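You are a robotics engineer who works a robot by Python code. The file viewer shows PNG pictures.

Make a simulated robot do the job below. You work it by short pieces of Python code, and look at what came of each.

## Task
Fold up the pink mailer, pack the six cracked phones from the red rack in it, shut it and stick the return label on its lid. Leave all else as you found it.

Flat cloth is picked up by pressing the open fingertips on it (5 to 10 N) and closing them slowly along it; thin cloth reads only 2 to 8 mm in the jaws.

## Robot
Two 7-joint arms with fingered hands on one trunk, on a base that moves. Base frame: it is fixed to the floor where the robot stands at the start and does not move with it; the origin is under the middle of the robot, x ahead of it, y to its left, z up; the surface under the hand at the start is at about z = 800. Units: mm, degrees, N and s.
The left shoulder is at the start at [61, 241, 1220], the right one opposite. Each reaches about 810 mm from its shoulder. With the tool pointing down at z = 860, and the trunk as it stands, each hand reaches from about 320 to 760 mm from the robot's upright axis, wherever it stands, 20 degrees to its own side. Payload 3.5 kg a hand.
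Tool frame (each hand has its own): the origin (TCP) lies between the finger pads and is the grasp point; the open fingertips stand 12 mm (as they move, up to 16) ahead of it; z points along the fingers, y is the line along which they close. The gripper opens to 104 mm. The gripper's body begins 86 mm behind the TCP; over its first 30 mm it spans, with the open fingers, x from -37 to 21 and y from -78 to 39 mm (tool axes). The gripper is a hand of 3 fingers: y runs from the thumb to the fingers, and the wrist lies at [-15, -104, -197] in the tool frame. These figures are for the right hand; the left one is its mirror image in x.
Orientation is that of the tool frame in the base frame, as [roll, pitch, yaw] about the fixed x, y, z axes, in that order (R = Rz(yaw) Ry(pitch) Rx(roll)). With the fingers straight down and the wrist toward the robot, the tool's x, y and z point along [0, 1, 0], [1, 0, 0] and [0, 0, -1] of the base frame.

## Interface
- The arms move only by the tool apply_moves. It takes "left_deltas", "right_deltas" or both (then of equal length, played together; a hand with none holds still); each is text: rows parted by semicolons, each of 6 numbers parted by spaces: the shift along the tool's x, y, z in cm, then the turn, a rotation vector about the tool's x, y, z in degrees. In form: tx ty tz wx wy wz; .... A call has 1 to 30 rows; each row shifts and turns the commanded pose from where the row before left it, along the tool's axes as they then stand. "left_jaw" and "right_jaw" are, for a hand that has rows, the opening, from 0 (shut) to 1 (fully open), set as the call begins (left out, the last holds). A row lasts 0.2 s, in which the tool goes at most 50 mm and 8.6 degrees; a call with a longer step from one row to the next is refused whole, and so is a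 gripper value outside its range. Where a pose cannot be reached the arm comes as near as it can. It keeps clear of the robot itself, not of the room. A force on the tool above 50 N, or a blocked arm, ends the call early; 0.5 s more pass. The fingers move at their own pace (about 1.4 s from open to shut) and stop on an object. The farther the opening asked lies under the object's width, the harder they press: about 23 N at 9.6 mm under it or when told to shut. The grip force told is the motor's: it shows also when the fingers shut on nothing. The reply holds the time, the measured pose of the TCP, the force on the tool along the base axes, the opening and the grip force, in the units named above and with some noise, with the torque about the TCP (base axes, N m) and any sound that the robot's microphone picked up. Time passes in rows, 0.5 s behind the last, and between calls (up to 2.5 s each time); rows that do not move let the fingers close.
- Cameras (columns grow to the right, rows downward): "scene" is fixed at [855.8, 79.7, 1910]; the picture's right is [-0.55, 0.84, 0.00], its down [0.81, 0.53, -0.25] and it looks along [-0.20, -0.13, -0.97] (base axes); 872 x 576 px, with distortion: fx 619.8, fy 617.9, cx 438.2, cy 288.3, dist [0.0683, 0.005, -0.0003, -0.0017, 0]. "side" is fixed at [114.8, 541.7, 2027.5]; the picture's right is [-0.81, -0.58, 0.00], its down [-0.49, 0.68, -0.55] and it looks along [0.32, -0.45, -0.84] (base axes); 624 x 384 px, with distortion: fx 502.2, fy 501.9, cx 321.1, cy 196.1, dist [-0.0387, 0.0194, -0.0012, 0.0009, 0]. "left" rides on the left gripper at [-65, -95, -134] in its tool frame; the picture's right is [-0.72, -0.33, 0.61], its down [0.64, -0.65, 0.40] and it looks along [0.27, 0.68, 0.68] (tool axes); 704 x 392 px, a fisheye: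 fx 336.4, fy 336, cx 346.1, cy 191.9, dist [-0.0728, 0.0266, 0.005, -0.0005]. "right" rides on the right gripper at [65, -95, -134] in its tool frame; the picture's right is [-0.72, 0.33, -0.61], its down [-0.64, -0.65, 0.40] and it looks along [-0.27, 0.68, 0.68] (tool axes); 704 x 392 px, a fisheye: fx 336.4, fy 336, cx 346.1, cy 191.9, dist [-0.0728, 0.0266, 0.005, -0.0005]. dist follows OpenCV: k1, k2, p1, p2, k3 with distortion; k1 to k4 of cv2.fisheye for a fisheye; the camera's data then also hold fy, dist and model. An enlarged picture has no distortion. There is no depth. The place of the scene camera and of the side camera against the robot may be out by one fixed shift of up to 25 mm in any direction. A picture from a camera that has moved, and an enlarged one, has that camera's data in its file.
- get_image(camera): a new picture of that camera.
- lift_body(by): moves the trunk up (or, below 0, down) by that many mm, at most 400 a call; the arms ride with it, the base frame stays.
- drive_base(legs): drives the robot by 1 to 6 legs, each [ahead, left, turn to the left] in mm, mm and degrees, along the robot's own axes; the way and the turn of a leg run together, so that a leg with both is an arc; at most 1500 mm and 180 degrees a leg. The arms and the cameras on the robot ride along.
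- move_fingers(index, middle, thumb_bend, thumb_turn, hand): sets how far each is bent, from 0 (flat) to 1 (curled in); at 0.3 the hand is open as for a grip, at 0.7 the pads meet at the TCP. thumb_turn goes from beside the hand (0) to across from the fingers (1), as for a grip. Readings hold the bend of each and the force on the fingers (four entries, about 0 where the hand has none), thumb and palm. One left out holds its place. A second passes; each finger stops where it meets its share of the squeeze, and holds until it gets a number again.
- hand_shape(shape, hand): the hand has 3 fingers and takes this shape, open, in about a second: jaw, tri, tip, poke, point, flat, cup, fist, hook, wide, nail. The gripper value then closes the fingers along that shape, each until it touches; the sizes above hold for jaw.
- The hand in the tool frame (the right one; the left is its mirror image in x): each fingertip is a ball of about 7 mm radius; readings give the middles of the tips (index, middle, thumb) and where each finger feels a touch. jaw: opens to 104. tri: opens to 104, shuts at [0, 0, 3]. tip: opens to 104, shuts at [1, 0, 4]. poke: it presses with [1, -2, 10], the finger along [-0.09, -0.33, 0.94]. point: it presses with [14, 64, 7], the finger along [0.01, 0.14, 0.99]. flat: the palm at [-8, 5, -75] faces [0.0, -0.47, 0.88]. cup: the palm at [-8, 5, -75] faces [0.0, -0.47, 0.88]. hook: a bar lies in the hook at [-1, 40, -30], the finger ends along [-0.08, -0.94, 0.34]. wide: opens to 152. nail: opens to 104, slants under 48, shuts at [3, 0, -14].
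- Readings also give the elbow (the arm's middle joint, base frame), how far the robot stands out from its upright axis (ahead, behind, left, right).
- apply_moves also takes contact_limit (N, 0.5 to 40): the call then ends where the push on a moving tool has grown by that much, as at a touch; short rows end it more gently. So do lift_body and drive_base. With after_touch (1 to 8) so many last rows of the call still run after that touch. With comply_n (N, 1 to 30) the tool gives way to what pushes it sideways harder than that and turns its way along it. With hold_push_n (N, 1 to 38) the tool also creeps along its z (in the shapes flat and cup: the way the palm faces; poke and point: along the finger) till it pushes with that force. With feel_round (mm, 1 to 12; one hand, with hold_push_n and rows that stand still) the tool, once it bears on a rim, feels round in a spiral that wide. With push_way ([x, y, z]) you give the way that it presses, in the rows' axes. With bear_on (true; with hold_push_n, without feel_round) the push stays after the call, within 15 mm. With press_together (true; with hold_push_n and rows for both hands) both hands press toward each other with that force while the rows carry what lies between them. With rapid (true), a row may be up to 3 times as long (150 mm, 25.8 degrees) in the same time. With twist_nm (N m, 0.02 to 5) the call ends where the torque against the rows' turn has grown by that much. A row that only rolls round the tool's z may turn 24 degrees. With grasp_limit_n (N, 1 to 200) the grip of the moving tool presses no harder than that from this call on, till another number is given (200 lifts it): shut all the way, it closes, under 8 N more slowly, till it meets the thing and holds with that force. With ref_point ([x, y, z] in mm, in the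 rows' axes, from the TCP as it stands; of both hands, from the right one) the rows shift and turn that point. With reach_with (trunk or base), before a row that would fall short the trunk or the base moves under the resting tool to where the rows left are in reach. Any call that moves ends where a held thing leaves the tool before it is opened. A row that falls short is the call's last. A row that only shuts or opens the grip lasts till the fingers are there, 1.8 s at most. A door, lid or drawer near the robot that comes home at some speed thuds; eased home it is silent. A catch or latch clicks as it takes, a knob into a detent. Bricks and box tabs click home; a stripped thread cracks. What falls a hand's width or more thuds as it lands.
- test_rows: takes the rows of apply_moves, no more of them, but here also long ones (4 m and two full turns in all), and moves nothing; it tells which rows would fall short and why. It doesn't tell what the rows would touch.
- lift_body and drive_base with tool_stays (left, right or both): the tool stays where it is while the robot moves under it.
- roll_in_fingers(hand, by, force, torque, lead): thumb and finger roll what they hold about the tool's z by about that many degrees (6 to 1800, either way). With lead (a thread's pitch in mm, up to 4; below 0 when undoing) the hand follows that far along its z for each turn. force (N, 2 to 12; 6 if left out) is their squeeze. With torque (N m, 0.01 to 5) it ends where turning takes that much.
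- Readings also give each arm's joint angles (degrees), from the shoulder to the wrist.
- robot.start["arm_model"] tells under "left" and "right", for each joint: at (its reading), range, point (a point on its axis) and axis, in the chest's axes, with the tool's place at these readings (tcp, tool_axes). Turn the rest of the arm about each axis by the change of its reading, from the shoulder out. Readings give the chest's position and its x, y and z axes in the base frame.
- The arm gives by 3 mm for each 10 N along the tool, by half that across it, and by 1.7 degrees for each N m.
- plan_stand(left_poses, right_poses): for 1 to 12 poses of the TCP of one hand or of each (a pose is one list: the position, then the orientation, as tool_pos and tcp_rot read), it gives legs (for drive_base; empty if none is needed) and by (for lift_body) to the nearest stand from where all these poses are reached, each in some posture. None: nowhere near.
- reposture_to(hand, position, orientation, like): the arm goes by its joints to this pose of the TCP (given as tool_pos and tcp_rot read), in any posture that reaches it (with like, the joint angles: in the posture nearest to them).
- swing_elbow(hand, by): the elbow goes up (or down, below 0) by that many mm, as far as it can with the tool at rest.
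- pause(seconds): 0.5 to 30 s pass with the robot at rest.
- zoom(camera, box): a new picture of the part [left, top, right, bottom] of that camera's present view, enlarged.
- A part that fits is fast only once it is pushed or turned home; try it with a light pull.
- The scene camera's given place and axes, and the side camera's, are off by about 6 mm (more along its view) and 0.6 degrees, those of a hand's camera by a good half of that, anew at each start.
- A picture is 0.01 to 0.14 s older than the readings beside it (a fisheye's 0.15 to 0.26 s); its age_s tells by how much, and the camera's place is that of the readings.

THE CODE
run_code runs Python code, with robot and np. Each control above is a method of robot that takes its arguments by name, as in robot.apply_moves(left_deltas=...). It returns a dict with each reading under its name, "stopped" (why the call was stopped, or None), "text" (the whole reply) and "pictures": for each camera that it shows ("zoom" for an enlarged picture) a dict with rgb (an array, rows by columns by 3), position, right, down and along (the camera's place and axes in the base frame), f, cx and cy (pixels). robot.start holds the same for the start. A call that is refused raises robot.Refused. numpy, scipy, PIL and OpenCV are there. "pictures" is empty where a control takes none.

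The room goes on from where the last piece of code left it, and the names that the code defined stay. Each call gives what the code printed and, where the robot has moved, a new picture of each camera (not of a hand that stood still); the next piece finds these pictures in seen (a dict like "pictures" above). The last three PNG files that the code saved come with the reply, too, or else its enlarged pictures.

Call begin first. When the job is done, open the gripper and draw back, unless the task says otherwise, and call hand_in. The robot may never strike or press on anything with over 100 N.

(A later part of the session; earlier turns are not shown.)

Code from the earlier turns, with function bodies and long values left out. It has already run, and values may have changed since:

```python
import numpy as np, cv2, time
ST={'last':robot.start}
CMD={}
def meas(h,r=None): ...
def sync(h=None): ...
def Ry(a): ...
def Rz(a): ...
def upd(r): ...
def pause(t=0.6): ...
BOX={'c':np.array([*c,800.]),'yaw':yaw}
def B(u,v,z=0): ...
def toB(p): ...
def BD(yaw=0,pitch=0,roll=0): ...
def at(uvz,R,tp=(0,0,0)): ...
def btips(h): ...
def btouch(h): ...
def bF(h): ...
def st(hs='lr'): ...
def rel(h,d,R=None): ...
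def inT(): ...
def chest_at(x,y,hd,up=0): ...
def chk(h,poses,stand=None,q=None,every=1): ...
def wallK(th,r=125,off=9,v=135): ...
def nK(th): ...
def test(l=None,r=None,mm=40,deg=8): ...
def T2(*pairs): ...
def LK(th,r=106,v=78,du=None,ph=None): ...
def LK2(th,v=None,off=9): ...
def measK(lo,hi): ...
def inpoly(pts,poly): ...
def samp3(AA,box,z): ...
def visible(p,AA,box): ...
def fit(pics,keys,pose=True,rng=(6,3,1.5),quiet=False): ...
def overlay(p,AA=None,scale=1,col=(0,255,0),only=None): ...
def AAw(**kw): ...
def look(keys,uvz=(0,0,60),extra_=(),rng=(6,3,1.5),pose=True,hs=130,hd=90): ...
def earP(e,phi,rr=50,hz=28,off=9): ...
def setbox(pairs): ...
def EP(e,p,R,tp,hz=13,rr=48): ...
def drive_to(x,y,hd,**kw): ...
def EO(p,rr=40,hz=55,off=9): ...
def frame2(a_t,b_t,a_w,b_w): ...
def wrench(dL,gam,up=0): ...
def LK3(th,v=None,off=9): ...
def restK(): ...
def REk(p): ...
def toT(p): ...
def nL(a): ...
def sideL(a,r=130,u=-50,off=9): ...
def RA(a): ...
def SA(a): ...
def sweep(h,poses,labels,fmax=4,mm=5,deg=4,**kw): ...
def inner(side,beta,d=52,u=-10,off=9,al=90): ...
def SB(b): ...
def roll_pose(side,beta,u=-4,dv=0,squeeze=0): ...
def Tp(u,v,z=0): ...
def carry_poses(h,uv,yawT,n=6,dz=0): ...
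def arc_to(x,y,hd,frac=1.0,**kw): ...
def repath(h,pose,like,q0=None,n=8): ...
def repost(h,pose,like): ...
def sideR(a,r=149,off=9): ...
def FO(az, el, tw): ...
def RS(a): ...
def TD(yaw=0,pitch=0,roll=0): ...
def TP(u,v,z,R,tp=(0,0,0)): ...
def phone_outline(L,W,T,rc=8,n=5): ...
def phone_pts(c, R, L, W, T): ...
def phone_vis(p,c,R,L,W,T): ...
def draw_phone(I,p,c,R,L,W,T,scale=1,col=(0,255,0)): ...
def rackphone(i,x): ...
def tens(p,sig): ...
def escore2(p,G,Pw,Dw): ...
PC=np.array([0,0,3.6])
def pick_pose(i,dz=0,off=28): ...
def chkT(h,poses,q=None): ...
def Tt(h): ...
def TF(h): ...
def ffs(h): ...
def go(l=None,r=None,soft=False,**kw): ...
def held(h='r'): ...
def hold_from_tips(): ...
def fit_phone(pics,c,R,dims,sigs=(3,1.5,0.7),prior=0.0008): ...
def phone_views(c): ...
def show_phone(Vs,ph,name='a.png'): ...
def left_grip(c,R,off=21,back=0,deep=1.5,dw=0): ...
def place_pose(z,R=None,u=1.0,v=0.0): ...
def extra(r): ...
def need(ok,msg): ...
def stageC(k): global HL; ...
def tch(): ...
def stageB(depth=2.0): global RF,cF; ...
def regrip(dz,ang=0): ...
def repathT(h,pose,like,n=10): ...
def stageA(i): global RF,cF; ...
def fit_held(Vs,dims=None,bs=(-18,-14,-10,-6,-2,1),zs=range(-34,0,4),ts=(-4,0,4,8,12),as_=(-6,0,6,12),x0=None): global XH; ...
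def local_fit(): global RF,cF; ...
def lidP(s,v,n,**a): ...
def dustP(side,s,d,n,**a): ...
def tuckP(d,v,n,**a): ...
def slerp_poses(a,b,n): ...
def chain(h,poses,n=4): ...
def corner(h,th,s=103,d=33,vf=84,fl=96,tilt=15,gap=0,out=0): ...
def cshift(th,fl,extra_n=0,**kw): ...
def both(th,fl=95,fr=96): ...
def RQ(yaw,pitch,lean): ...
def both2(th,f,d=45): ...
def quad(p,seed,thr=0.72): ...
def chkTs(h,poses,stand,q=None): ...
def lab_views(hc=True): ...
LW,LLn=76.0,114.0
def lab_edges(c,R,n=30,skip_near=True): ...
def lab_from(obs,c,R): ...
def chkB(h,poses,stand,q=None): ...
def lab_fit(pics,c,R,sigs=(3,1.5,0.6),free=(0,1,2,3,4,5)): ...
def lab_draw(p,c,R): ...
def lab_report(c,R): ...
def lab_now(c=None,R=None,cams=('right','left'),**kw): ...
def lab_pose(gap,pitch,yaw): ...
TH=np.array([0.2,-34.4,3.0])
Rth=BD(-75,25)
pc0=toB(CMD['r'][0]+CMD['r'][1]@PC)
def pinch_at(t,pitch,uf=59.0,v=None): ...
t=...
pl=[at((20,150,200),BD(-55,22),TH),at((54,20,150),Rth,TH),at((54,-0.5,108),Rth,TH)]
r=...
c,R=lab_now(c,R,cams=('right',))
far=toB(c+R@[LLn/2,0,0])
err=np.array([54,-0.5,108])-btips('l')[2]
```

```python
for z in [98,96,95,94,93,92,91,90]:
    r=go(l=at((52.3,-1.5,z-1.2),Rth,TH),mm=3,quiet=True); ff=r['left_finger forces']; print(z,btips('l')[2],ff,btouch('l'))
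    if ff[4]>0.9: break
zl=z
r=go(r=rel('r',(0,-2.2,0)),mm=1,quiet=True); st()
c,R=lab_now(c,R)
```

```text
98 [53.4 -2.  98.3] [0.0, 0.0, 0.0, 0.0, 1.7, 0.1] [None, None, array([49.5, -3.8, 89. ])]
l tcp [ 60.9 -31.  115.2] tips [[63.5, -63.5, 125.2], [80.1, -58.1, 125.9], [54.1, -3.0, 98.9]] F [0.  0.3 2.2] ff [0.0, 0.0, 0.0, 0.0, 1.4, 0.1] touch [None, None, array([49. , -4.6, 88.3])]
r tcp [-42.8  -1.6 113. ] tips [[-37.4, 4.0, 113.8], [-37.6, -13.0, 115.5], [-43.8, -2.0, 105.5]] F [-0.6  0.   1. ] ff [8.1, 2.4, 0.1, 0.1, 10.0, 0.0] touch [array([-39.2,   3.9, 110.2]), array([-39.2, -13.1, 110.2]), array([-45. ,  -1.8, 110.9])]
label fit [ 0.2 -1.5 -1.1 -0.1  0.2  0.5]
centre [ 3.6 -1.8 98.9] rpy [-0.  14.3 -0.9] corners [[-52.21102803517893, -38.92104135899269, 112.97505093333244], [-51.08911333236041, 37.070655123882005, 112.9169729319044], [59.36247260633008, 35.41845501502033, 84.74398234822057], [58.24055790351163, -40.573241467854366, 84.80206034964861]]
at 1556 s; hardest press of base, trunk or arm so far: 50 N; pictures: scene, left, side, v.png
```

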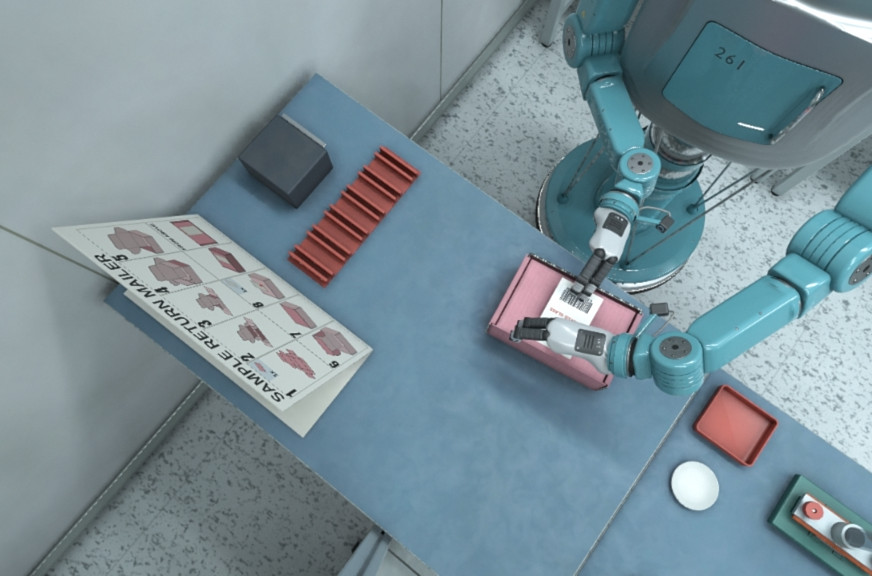

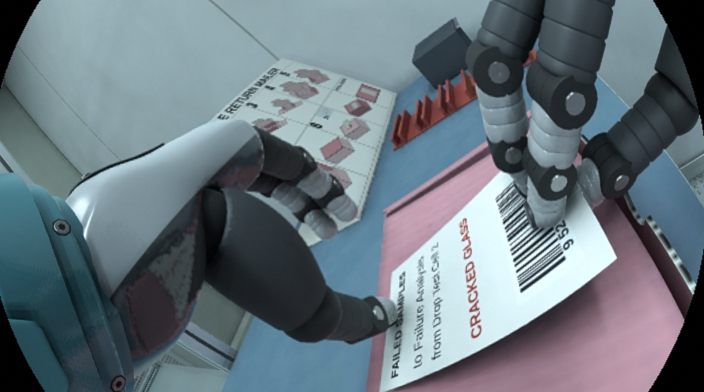

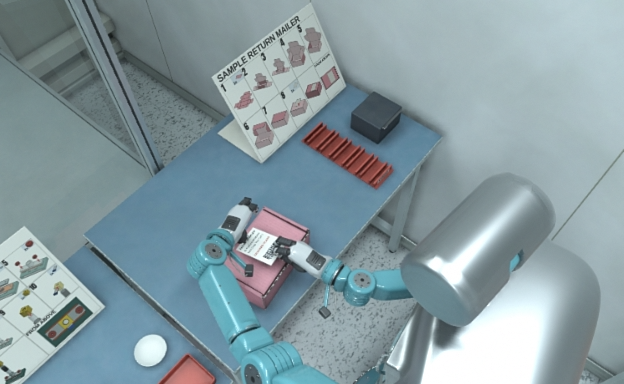

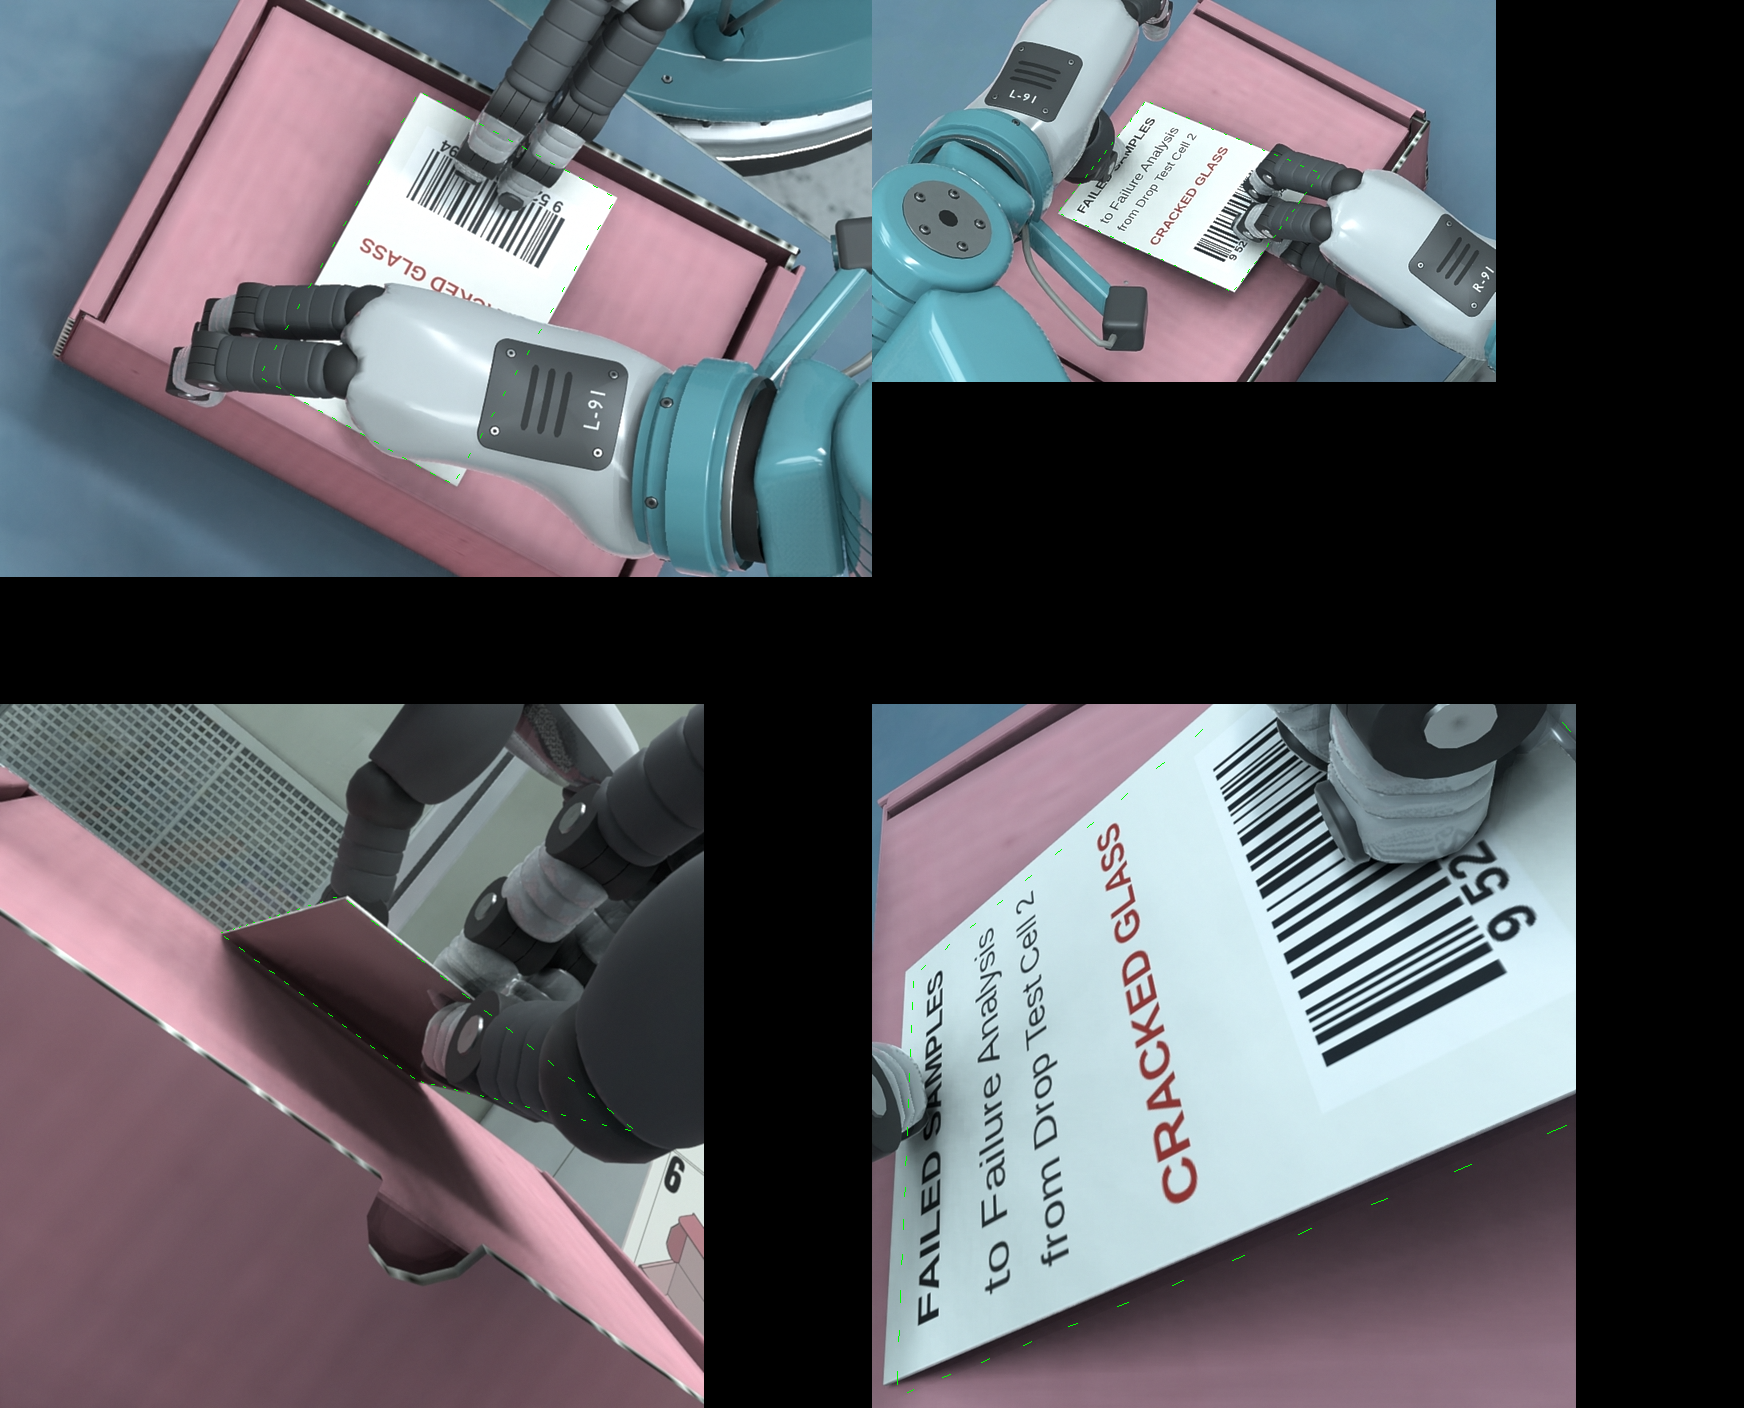

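```python
print(ST['last']['right_bend'])
r=upd(robot.move_fingers(hand='right',index=0.58,middle=0.58)); sync('r'); st(); print(r['right_bend'],extra(r))
c,R=lab_now(c,R,cams=('right',))
```

```text
[0.71, 0.71, 0.7, 1.0]
l tcp [ 61.  -30.9 115.4] tips [[63.6, -63.4, 125.4], [80.2, -58.0, 126.1], [53.4, -2.3, 98.5]] F [ 0.6 -0.4  1.9] ff [0.0, 0.0, 0.0, 0.0, 3.4, 0.0] touch [None, None, array([49.9, -4.8, 88.6])]
r tcp [-42.9  -1.6 112.7] tips [[-28.0, 4.5, 123.5], [-29.1, -12.8, 127.6], [-45.0, -1.5, 104.0]] F [-0.3  0.1 -0.2] ff [0.0, 0.1, 0.0, 0.0, 0.3, 0.0] touch [None, None, array([-43.1,  -1. , 111.6])]
[0.6, 0.61, 0.7, 1.0] []
label fit [-0.5  0.5  1.1  0.3  0.3  0.3]
centre [  3.4  -1.2 100. ] rpy [ 0.3 14.6 -0.6] corners [[-52.22806564011964, -38.67946337902848, 114.14917357398359], [-51.379029600592844, 37.314565102047695, 114.58134601753692], [58.95443065394902, 36.24486112147614, 85.92156092320339], [58.10539461442217, -39.74916735960002, 85.48938847965006]]
at 1558 s; hardest press of base, trunk or arm so far: 50 N; pictures: scene, right, side, v.png
```

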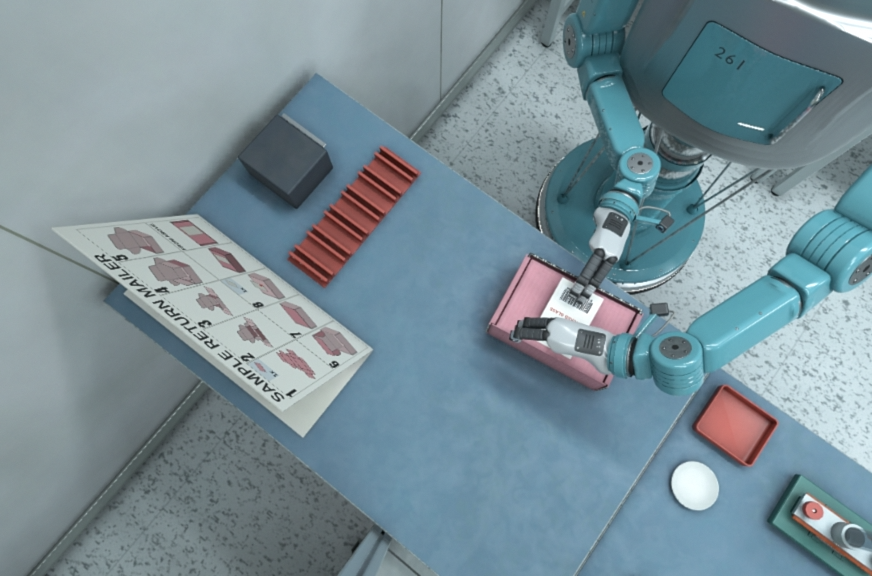

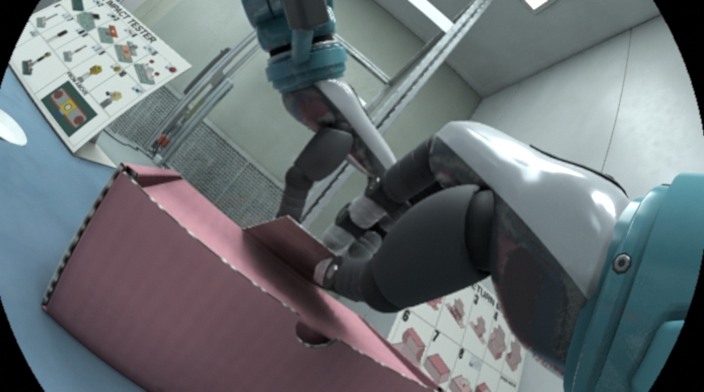

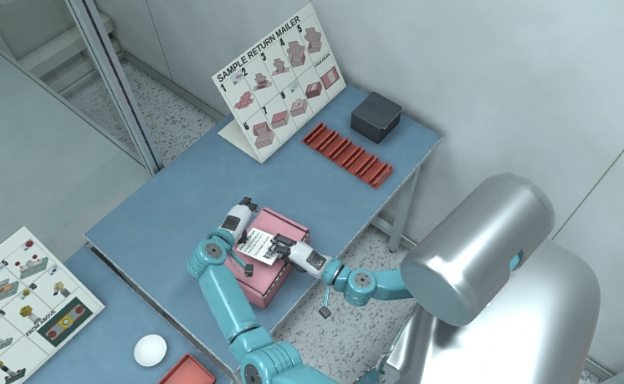

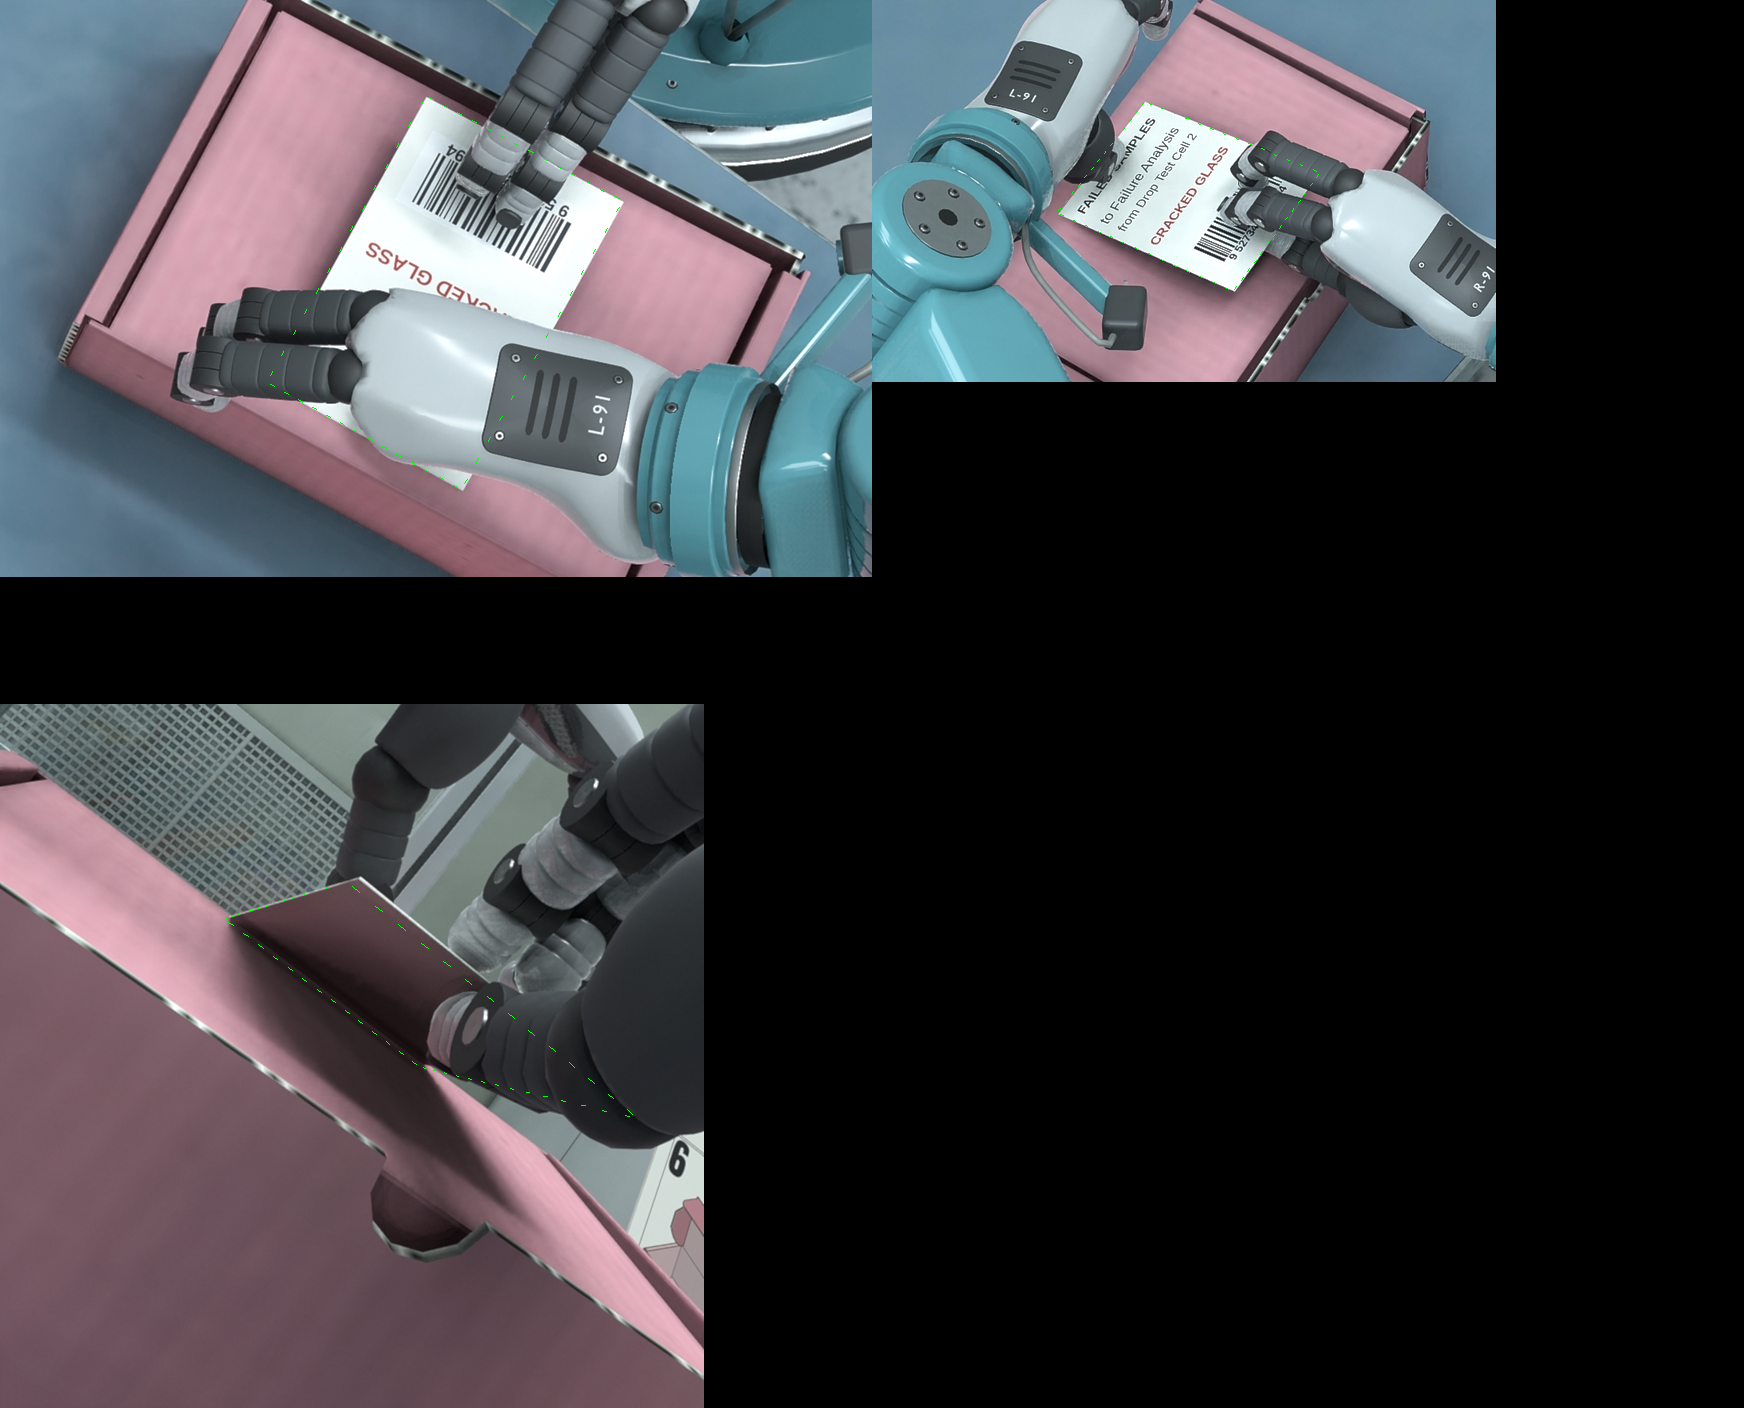

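```python
go(r=rel('r',(-2,0,-4)),mm=1,quiet=True); print(ST['last']['left_finger forces'],ST['last']['right_finger forces'],bF('r'))
tgt=rel('r',(-36,0,0))
for i in range(3):
    r=go(r=tgt,mm=3,quiet=True); print(r['stopped'],extra(r),r['left_finger forces'],r['right_finger forces'],bF('r'))
    if not r['stopped']: break
    sync('r')
st()
c,R=lab_now(B(2.0,-1.2,84.5),Rz(BOX['yaw'])@Ry(-1.3),cams=('right','left'))
```

```text
[0.0, 0.1, 0.0, 0.0, 2.0, 0.1] [0.0, 0.0, 0.0, 0.1, 0.2, 0.0] [-0.3  0.6 -0.2]
None [] [0.0, 0.1, 0.1, 0.0, 0.0, 0.0] [0.0, 0.1, 0.0, 0.0, 0.0, 0.0] [-0.   1.  -0.6]
l tcp [ 60.5 -30.9 113.6] tips [[63.1, -63.4, 123.6], [79.7, -57.9, 124.2], [52.0, -2.4, 96.8]] F [ 0.8 -0.6 -0.4] ff [0.0, 0.1, 0.1, 0.0, 0.0, 0.0] touch None
r tcp [-80.1  -3.4 108.9] tips [[-63.3, 2.2, 126.5], [-63.7, -14.2, 127.0], [-81.1, -2.7, 101.7]] F [-0.   1.  -0.6] ff [0.0, 0.1, 0.0, 0.0, 0.0, 0.0] touch None
label fit [-1.   0.6 -1.5  0.  -0.5 -0.6]
centre [ 1.1 -0.6 82.9] rpy [ 0.  -1.8 -0.6] corners [[-56.33375666470144, -38.01831536894812, 81.13019937552586], [-55.49820167174987, 37.977075309159105, 81.17963150680178], [58.43951974590344, 36.72204075126083, 84.73216953076336], [57.60396475295187, -39.27334992684642, 84.68273739948744]]
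at 1562 s; hardest press of base, trunk or arm so far: 50 N; pictures: scene, right, side, v.png
```

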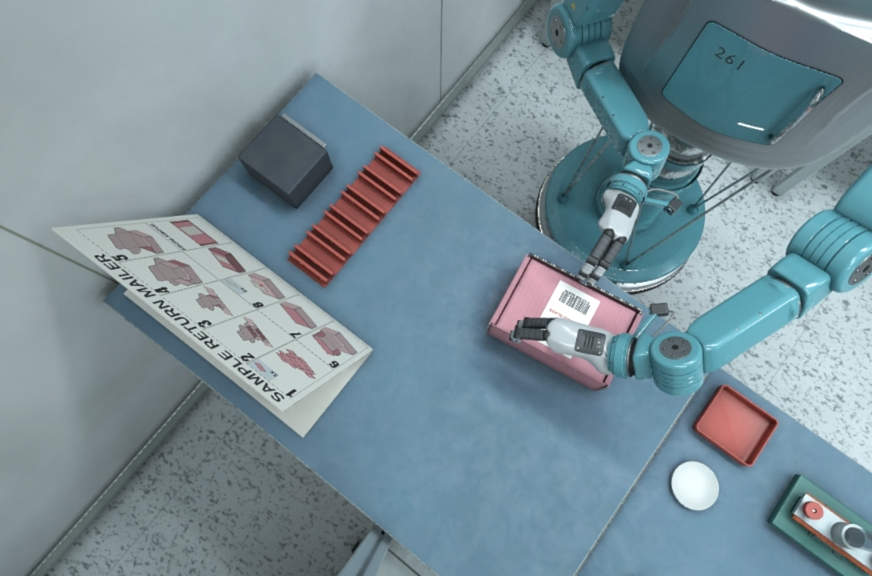

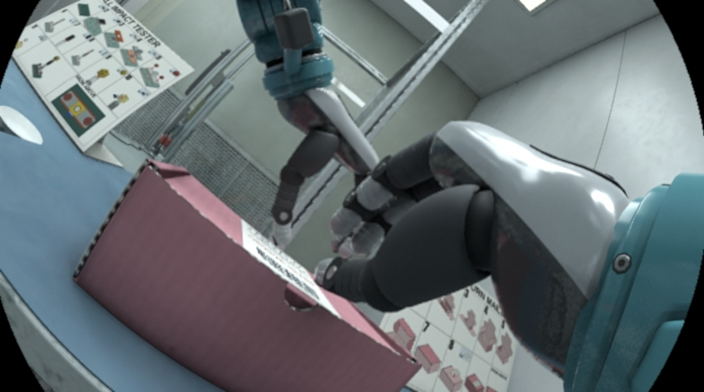

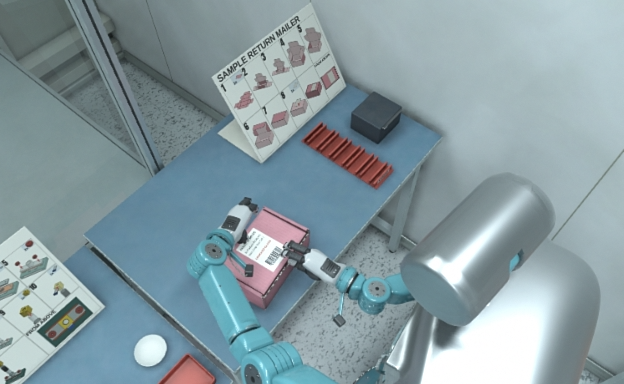

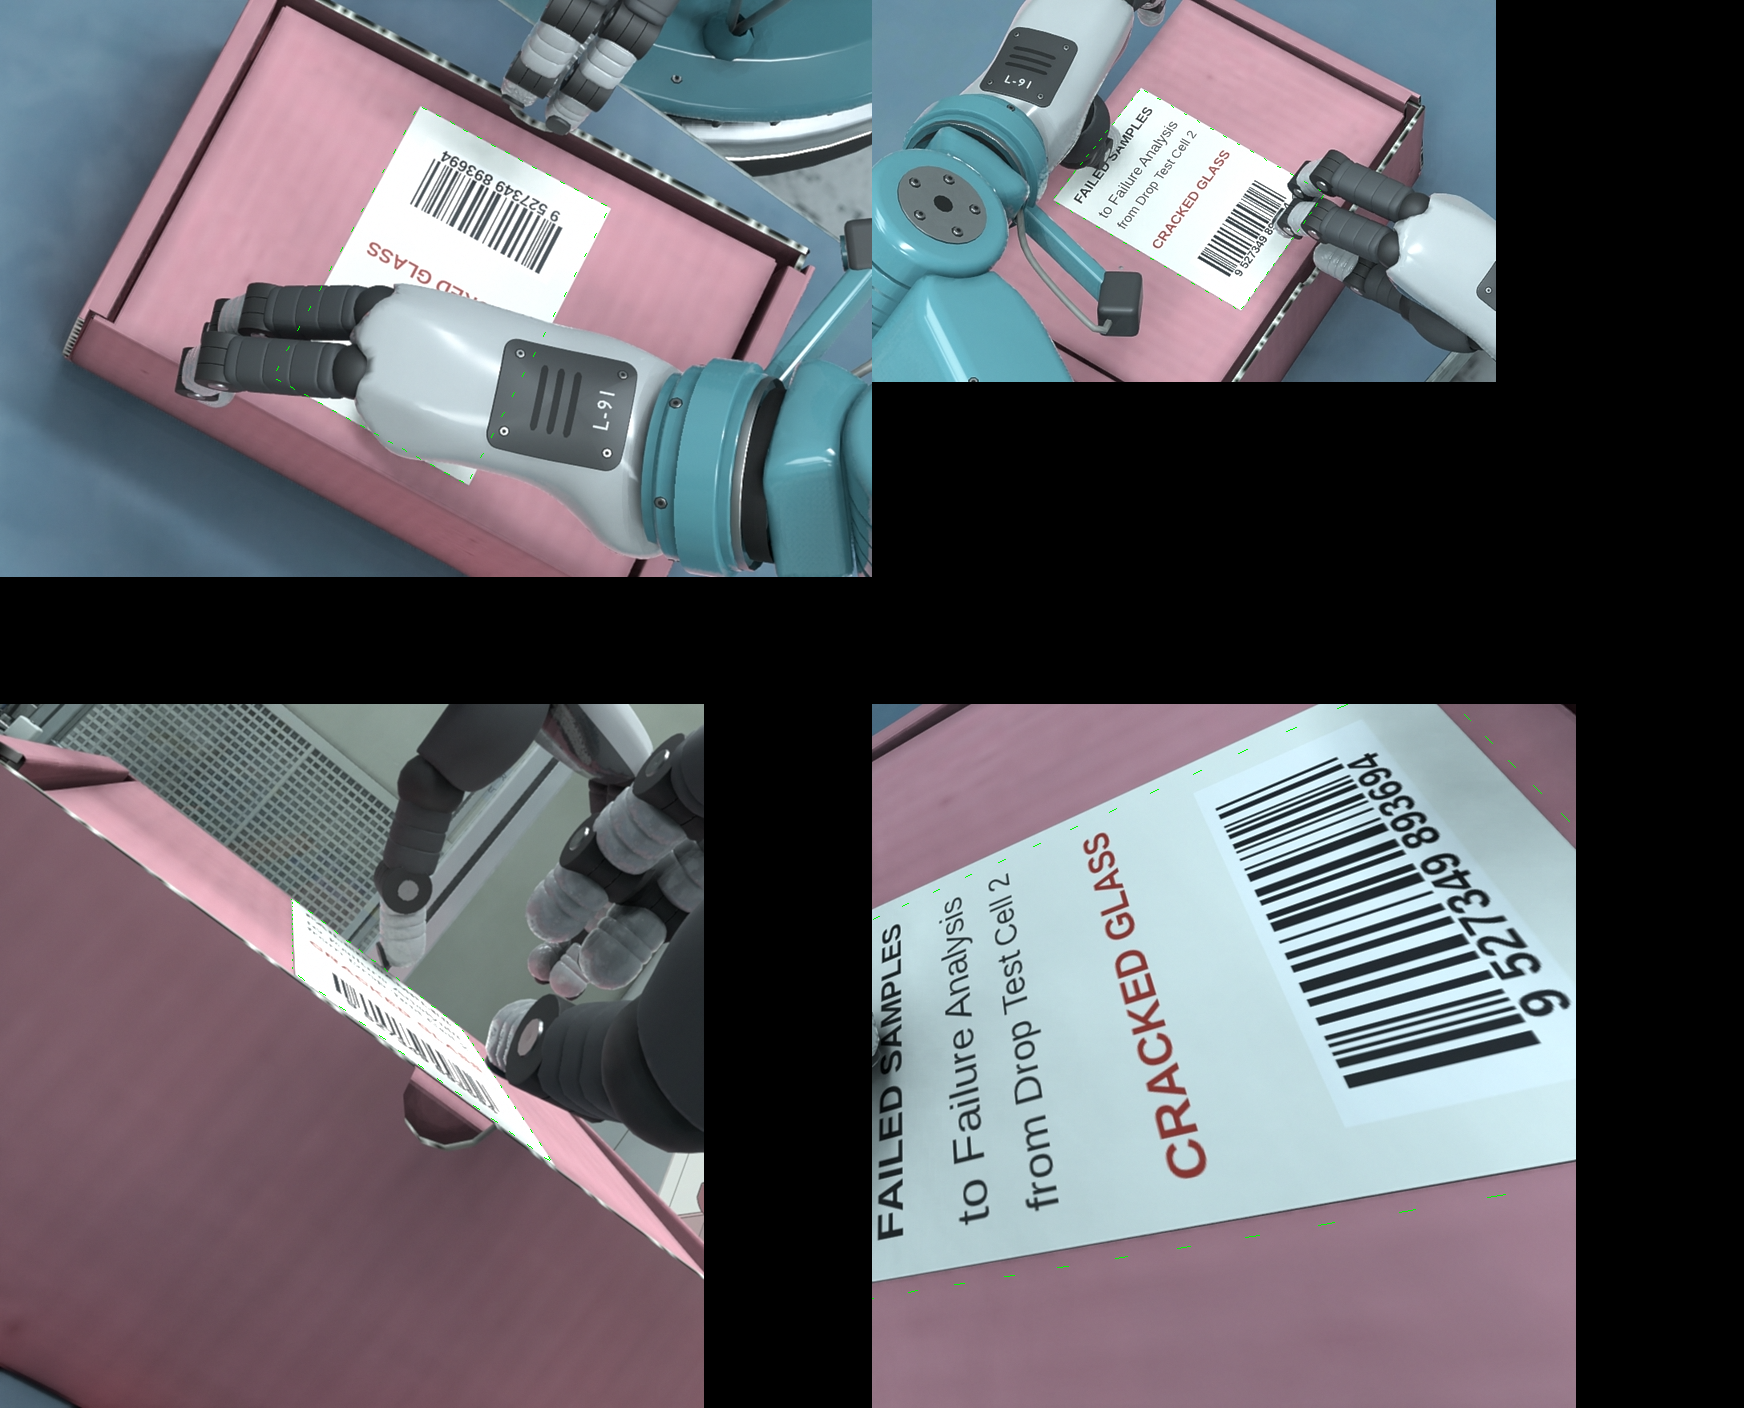

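```python
r=go(r=[rel('r',(-10,-10,25)),at((-90,-150,170),BD(0,56),PC)],mm=12,quiet=True); print(r['right_joint angles'])
def lidz(u): return 83.0+(u-1)*0.031
def press_at(u,v,F=8,dwell=1.5,verbose=False):
    z0=lidz(u)+10
    go(l=[rel('l',(0,0,9)),at((u+1.5,v+1.5,z0+9),Rth,TH)],mm=10,quiet=True)
    go(l=at((u+1.5,v+1.5,z0+1),Rth,TH),mm=3,quiet=True)
    z=z0+1
    for i in range(9):
        f=ST['last']['left_finger forces'][4]; z-=float(np.clip((F-f)/2.6,0.5,2.0))
        r=go(l=at((u+1.5,v+1.5,z),Rth,TH),mm=2,quiet=True); f=r['left_finger forces'][4]
        if verbose or extra(r): print('  ',round(z,1),f,bF('l'),btips('l')[2],extra(r))
        if f>F-0.7 or np.linalg.norm(bF('l'))>F+4: break
    pause(dwell); r=ST['last']; t=btouch('l')
    print((u,v),'F',r['left_finger forces'][4],bF('l'),'touch',None if t is None else t[2],extra(r))
    go(l=at((u+1.5,v+1.5,z0+2),Rth,TH),mm=3,quiet=True)
press_at(1,0,F=9,dwell=2,verbose=True)
go(l=rel('l',(0,0,10)),mm=5,quiet=True)
c,R=lab_now(c,R,cams=('right',))
```

```text
[-5.1, 40.0, -32.5, 134.0, 119.1, 48.1, -99.5]
   92.0 2.8 [-1.  -0.2  3.9] [ 3.1  1.2 94.2] []
   90.0 5.0 [-1.2  1.7  5.6] [ 2.8  1.3 93.4] []
   88.5 6.7 [-2.   1.5  7.7] [ 3.9  0.1 93.5] []
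   87.6 7.8 [-1.2  2.2  7.7] [ 3.7  0.3 93.5] []
   87.1 8.7 [-1.6  2.   8.9] [ 4.   1.  92.6] []
(1, 0) F 9.5 [-1.1  2.3  9.1] touch [-0.3 -0.2 83. ] []
label fit [ 0.3 -0.   1.7  0.3 -0.1  0.2]
centre [ 1.3 -0.7 84.7] rpy [ 0.3 -1.9 -0.4] corners [[-55.912329463749366, -38.23868973751918, 82.58022895871305], [-55.37468168734377, 37.758412144686545, 82.96938236569791], [58.56013256970902, 36.933090528164044, 86.73461070408335], [58.02248479330348, -39.064011354041696, 86.34545729709849]]
at 1574 s; hardest press of base, trunk or arm so far: 50 N; pictures: scene, right, left, side, v.png
```

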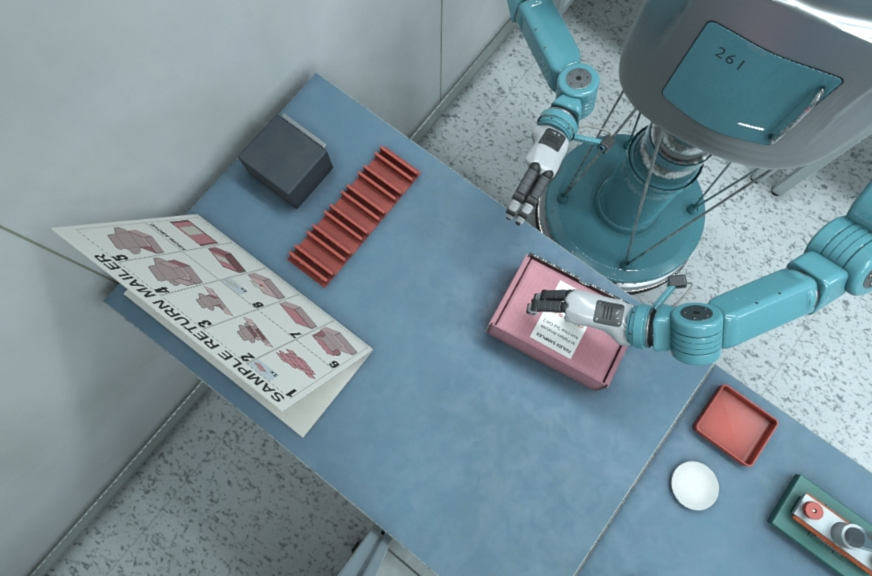

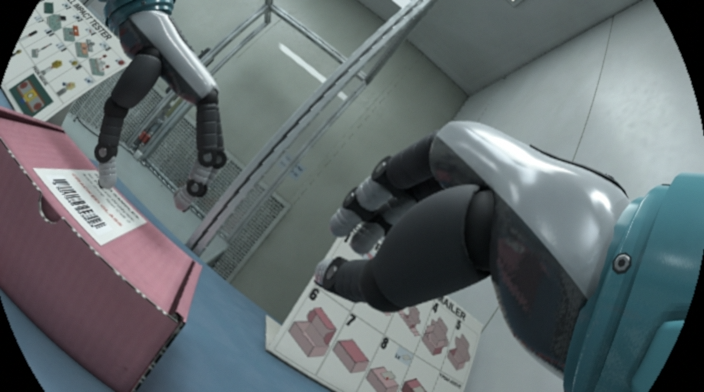

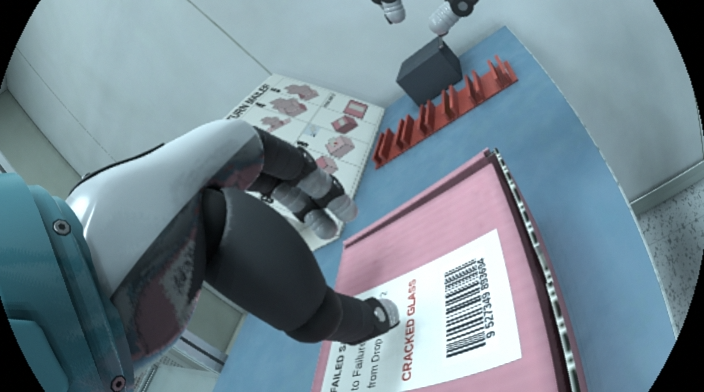

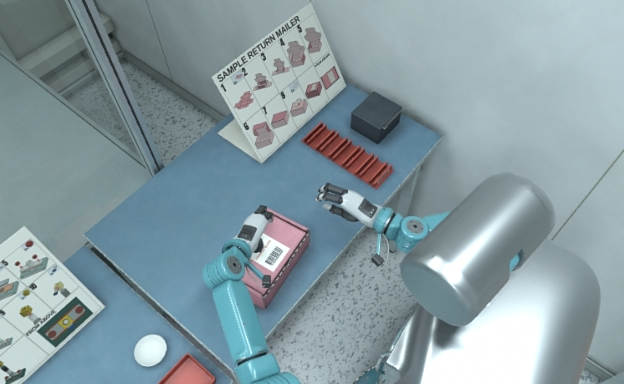

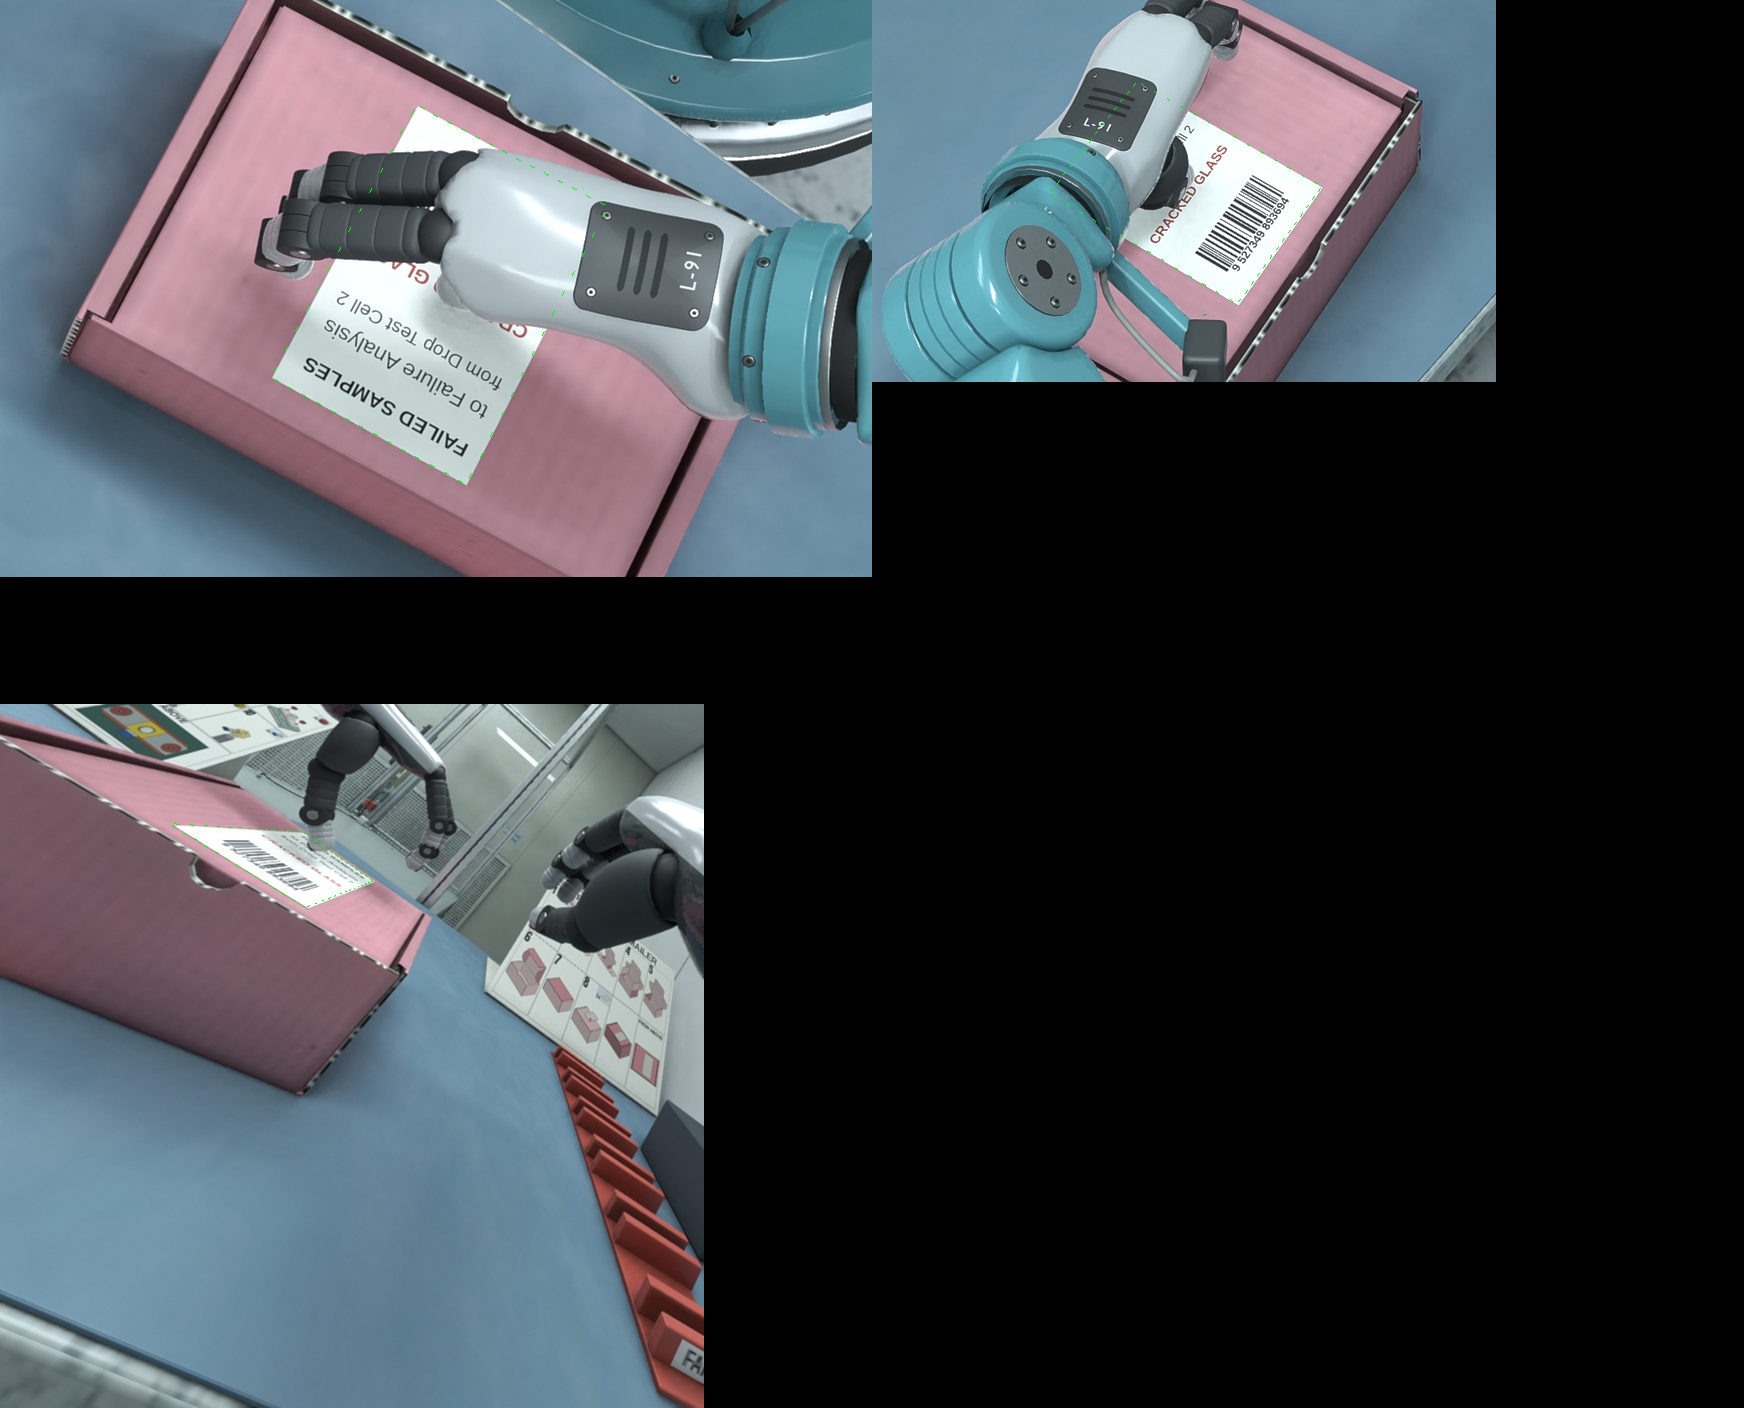

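```python
for u,v in [(44,-26),(44,0),(44,25),(1,25),(-42,25),(-42,0),(-42,-26),(1,-26),(22,0),(-20,0)]:
    press_at(u,v,F=8.5,dwell=1.0)
go(l=rel('l',(0,0,10)),mm=5,quiet=True)
c0=c.copy(); c,R=lab_now(c,R,cams=('right',))
```

```text
(44, -26) F 8.7 [-1.1  1.4  9. ] touch [ 43.9 -25.8  86. ] []
(44, 0) F 8.0 [-0.2  0.7  8.3] touch [42.3 -1.9 85.9] []
(44, 25) F 6.9 [-1.7  2.   8.1] touch [42.5 25.3 86.6] []
(1, 25) F 8.1 [-1.1  1.7  9.6] touch [-0.1 24.2 83.4] []
(-42, 25) F 8.8 [-1.   2.5  7.9] touch [-44.   24.   83.2] []
(-42, 0) F 8.7 [-1.2  1.   8.4] touch [-43.3  -2.   81.6] []
(-42, -26) F 8.5 [-1.   2.3  8.4] touch [-43.2 -25.7  81.4] []
(1, -26) F 9.1 [-1.2  1.3  9.4] touch [ -1.  -26.4  84.3] []
(22, 0) F 9.7 [0.7 2.7 9.8] touch [20.7 -1.2 83.4] []
(-20, 0) F 9.7 [-0.4  1.5  9.3] touch [-19.9  -1.2  84.3] []
label fit [ 0.3 -0.1  0.4  0.1 -0.5 -0.1]
centre [ 1.6 -0.8 85.1] rpy [ 0.3 -2.4 -0.5] corners [[-55.72171652462155, -38.26096793272156, 82.51140196406458], [-55.04156754102624, 37.73458659863288, 82.97301742312594], [58.85684783005322, 36.686687663941484, 87.66906722905104], [58.17669884645797, -39.308866867412995, 87.20745176998967]]
at 1641 s; hardest press of base, trunk or arm so far: 50 N; pictures: scene, left, side, v.png
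```

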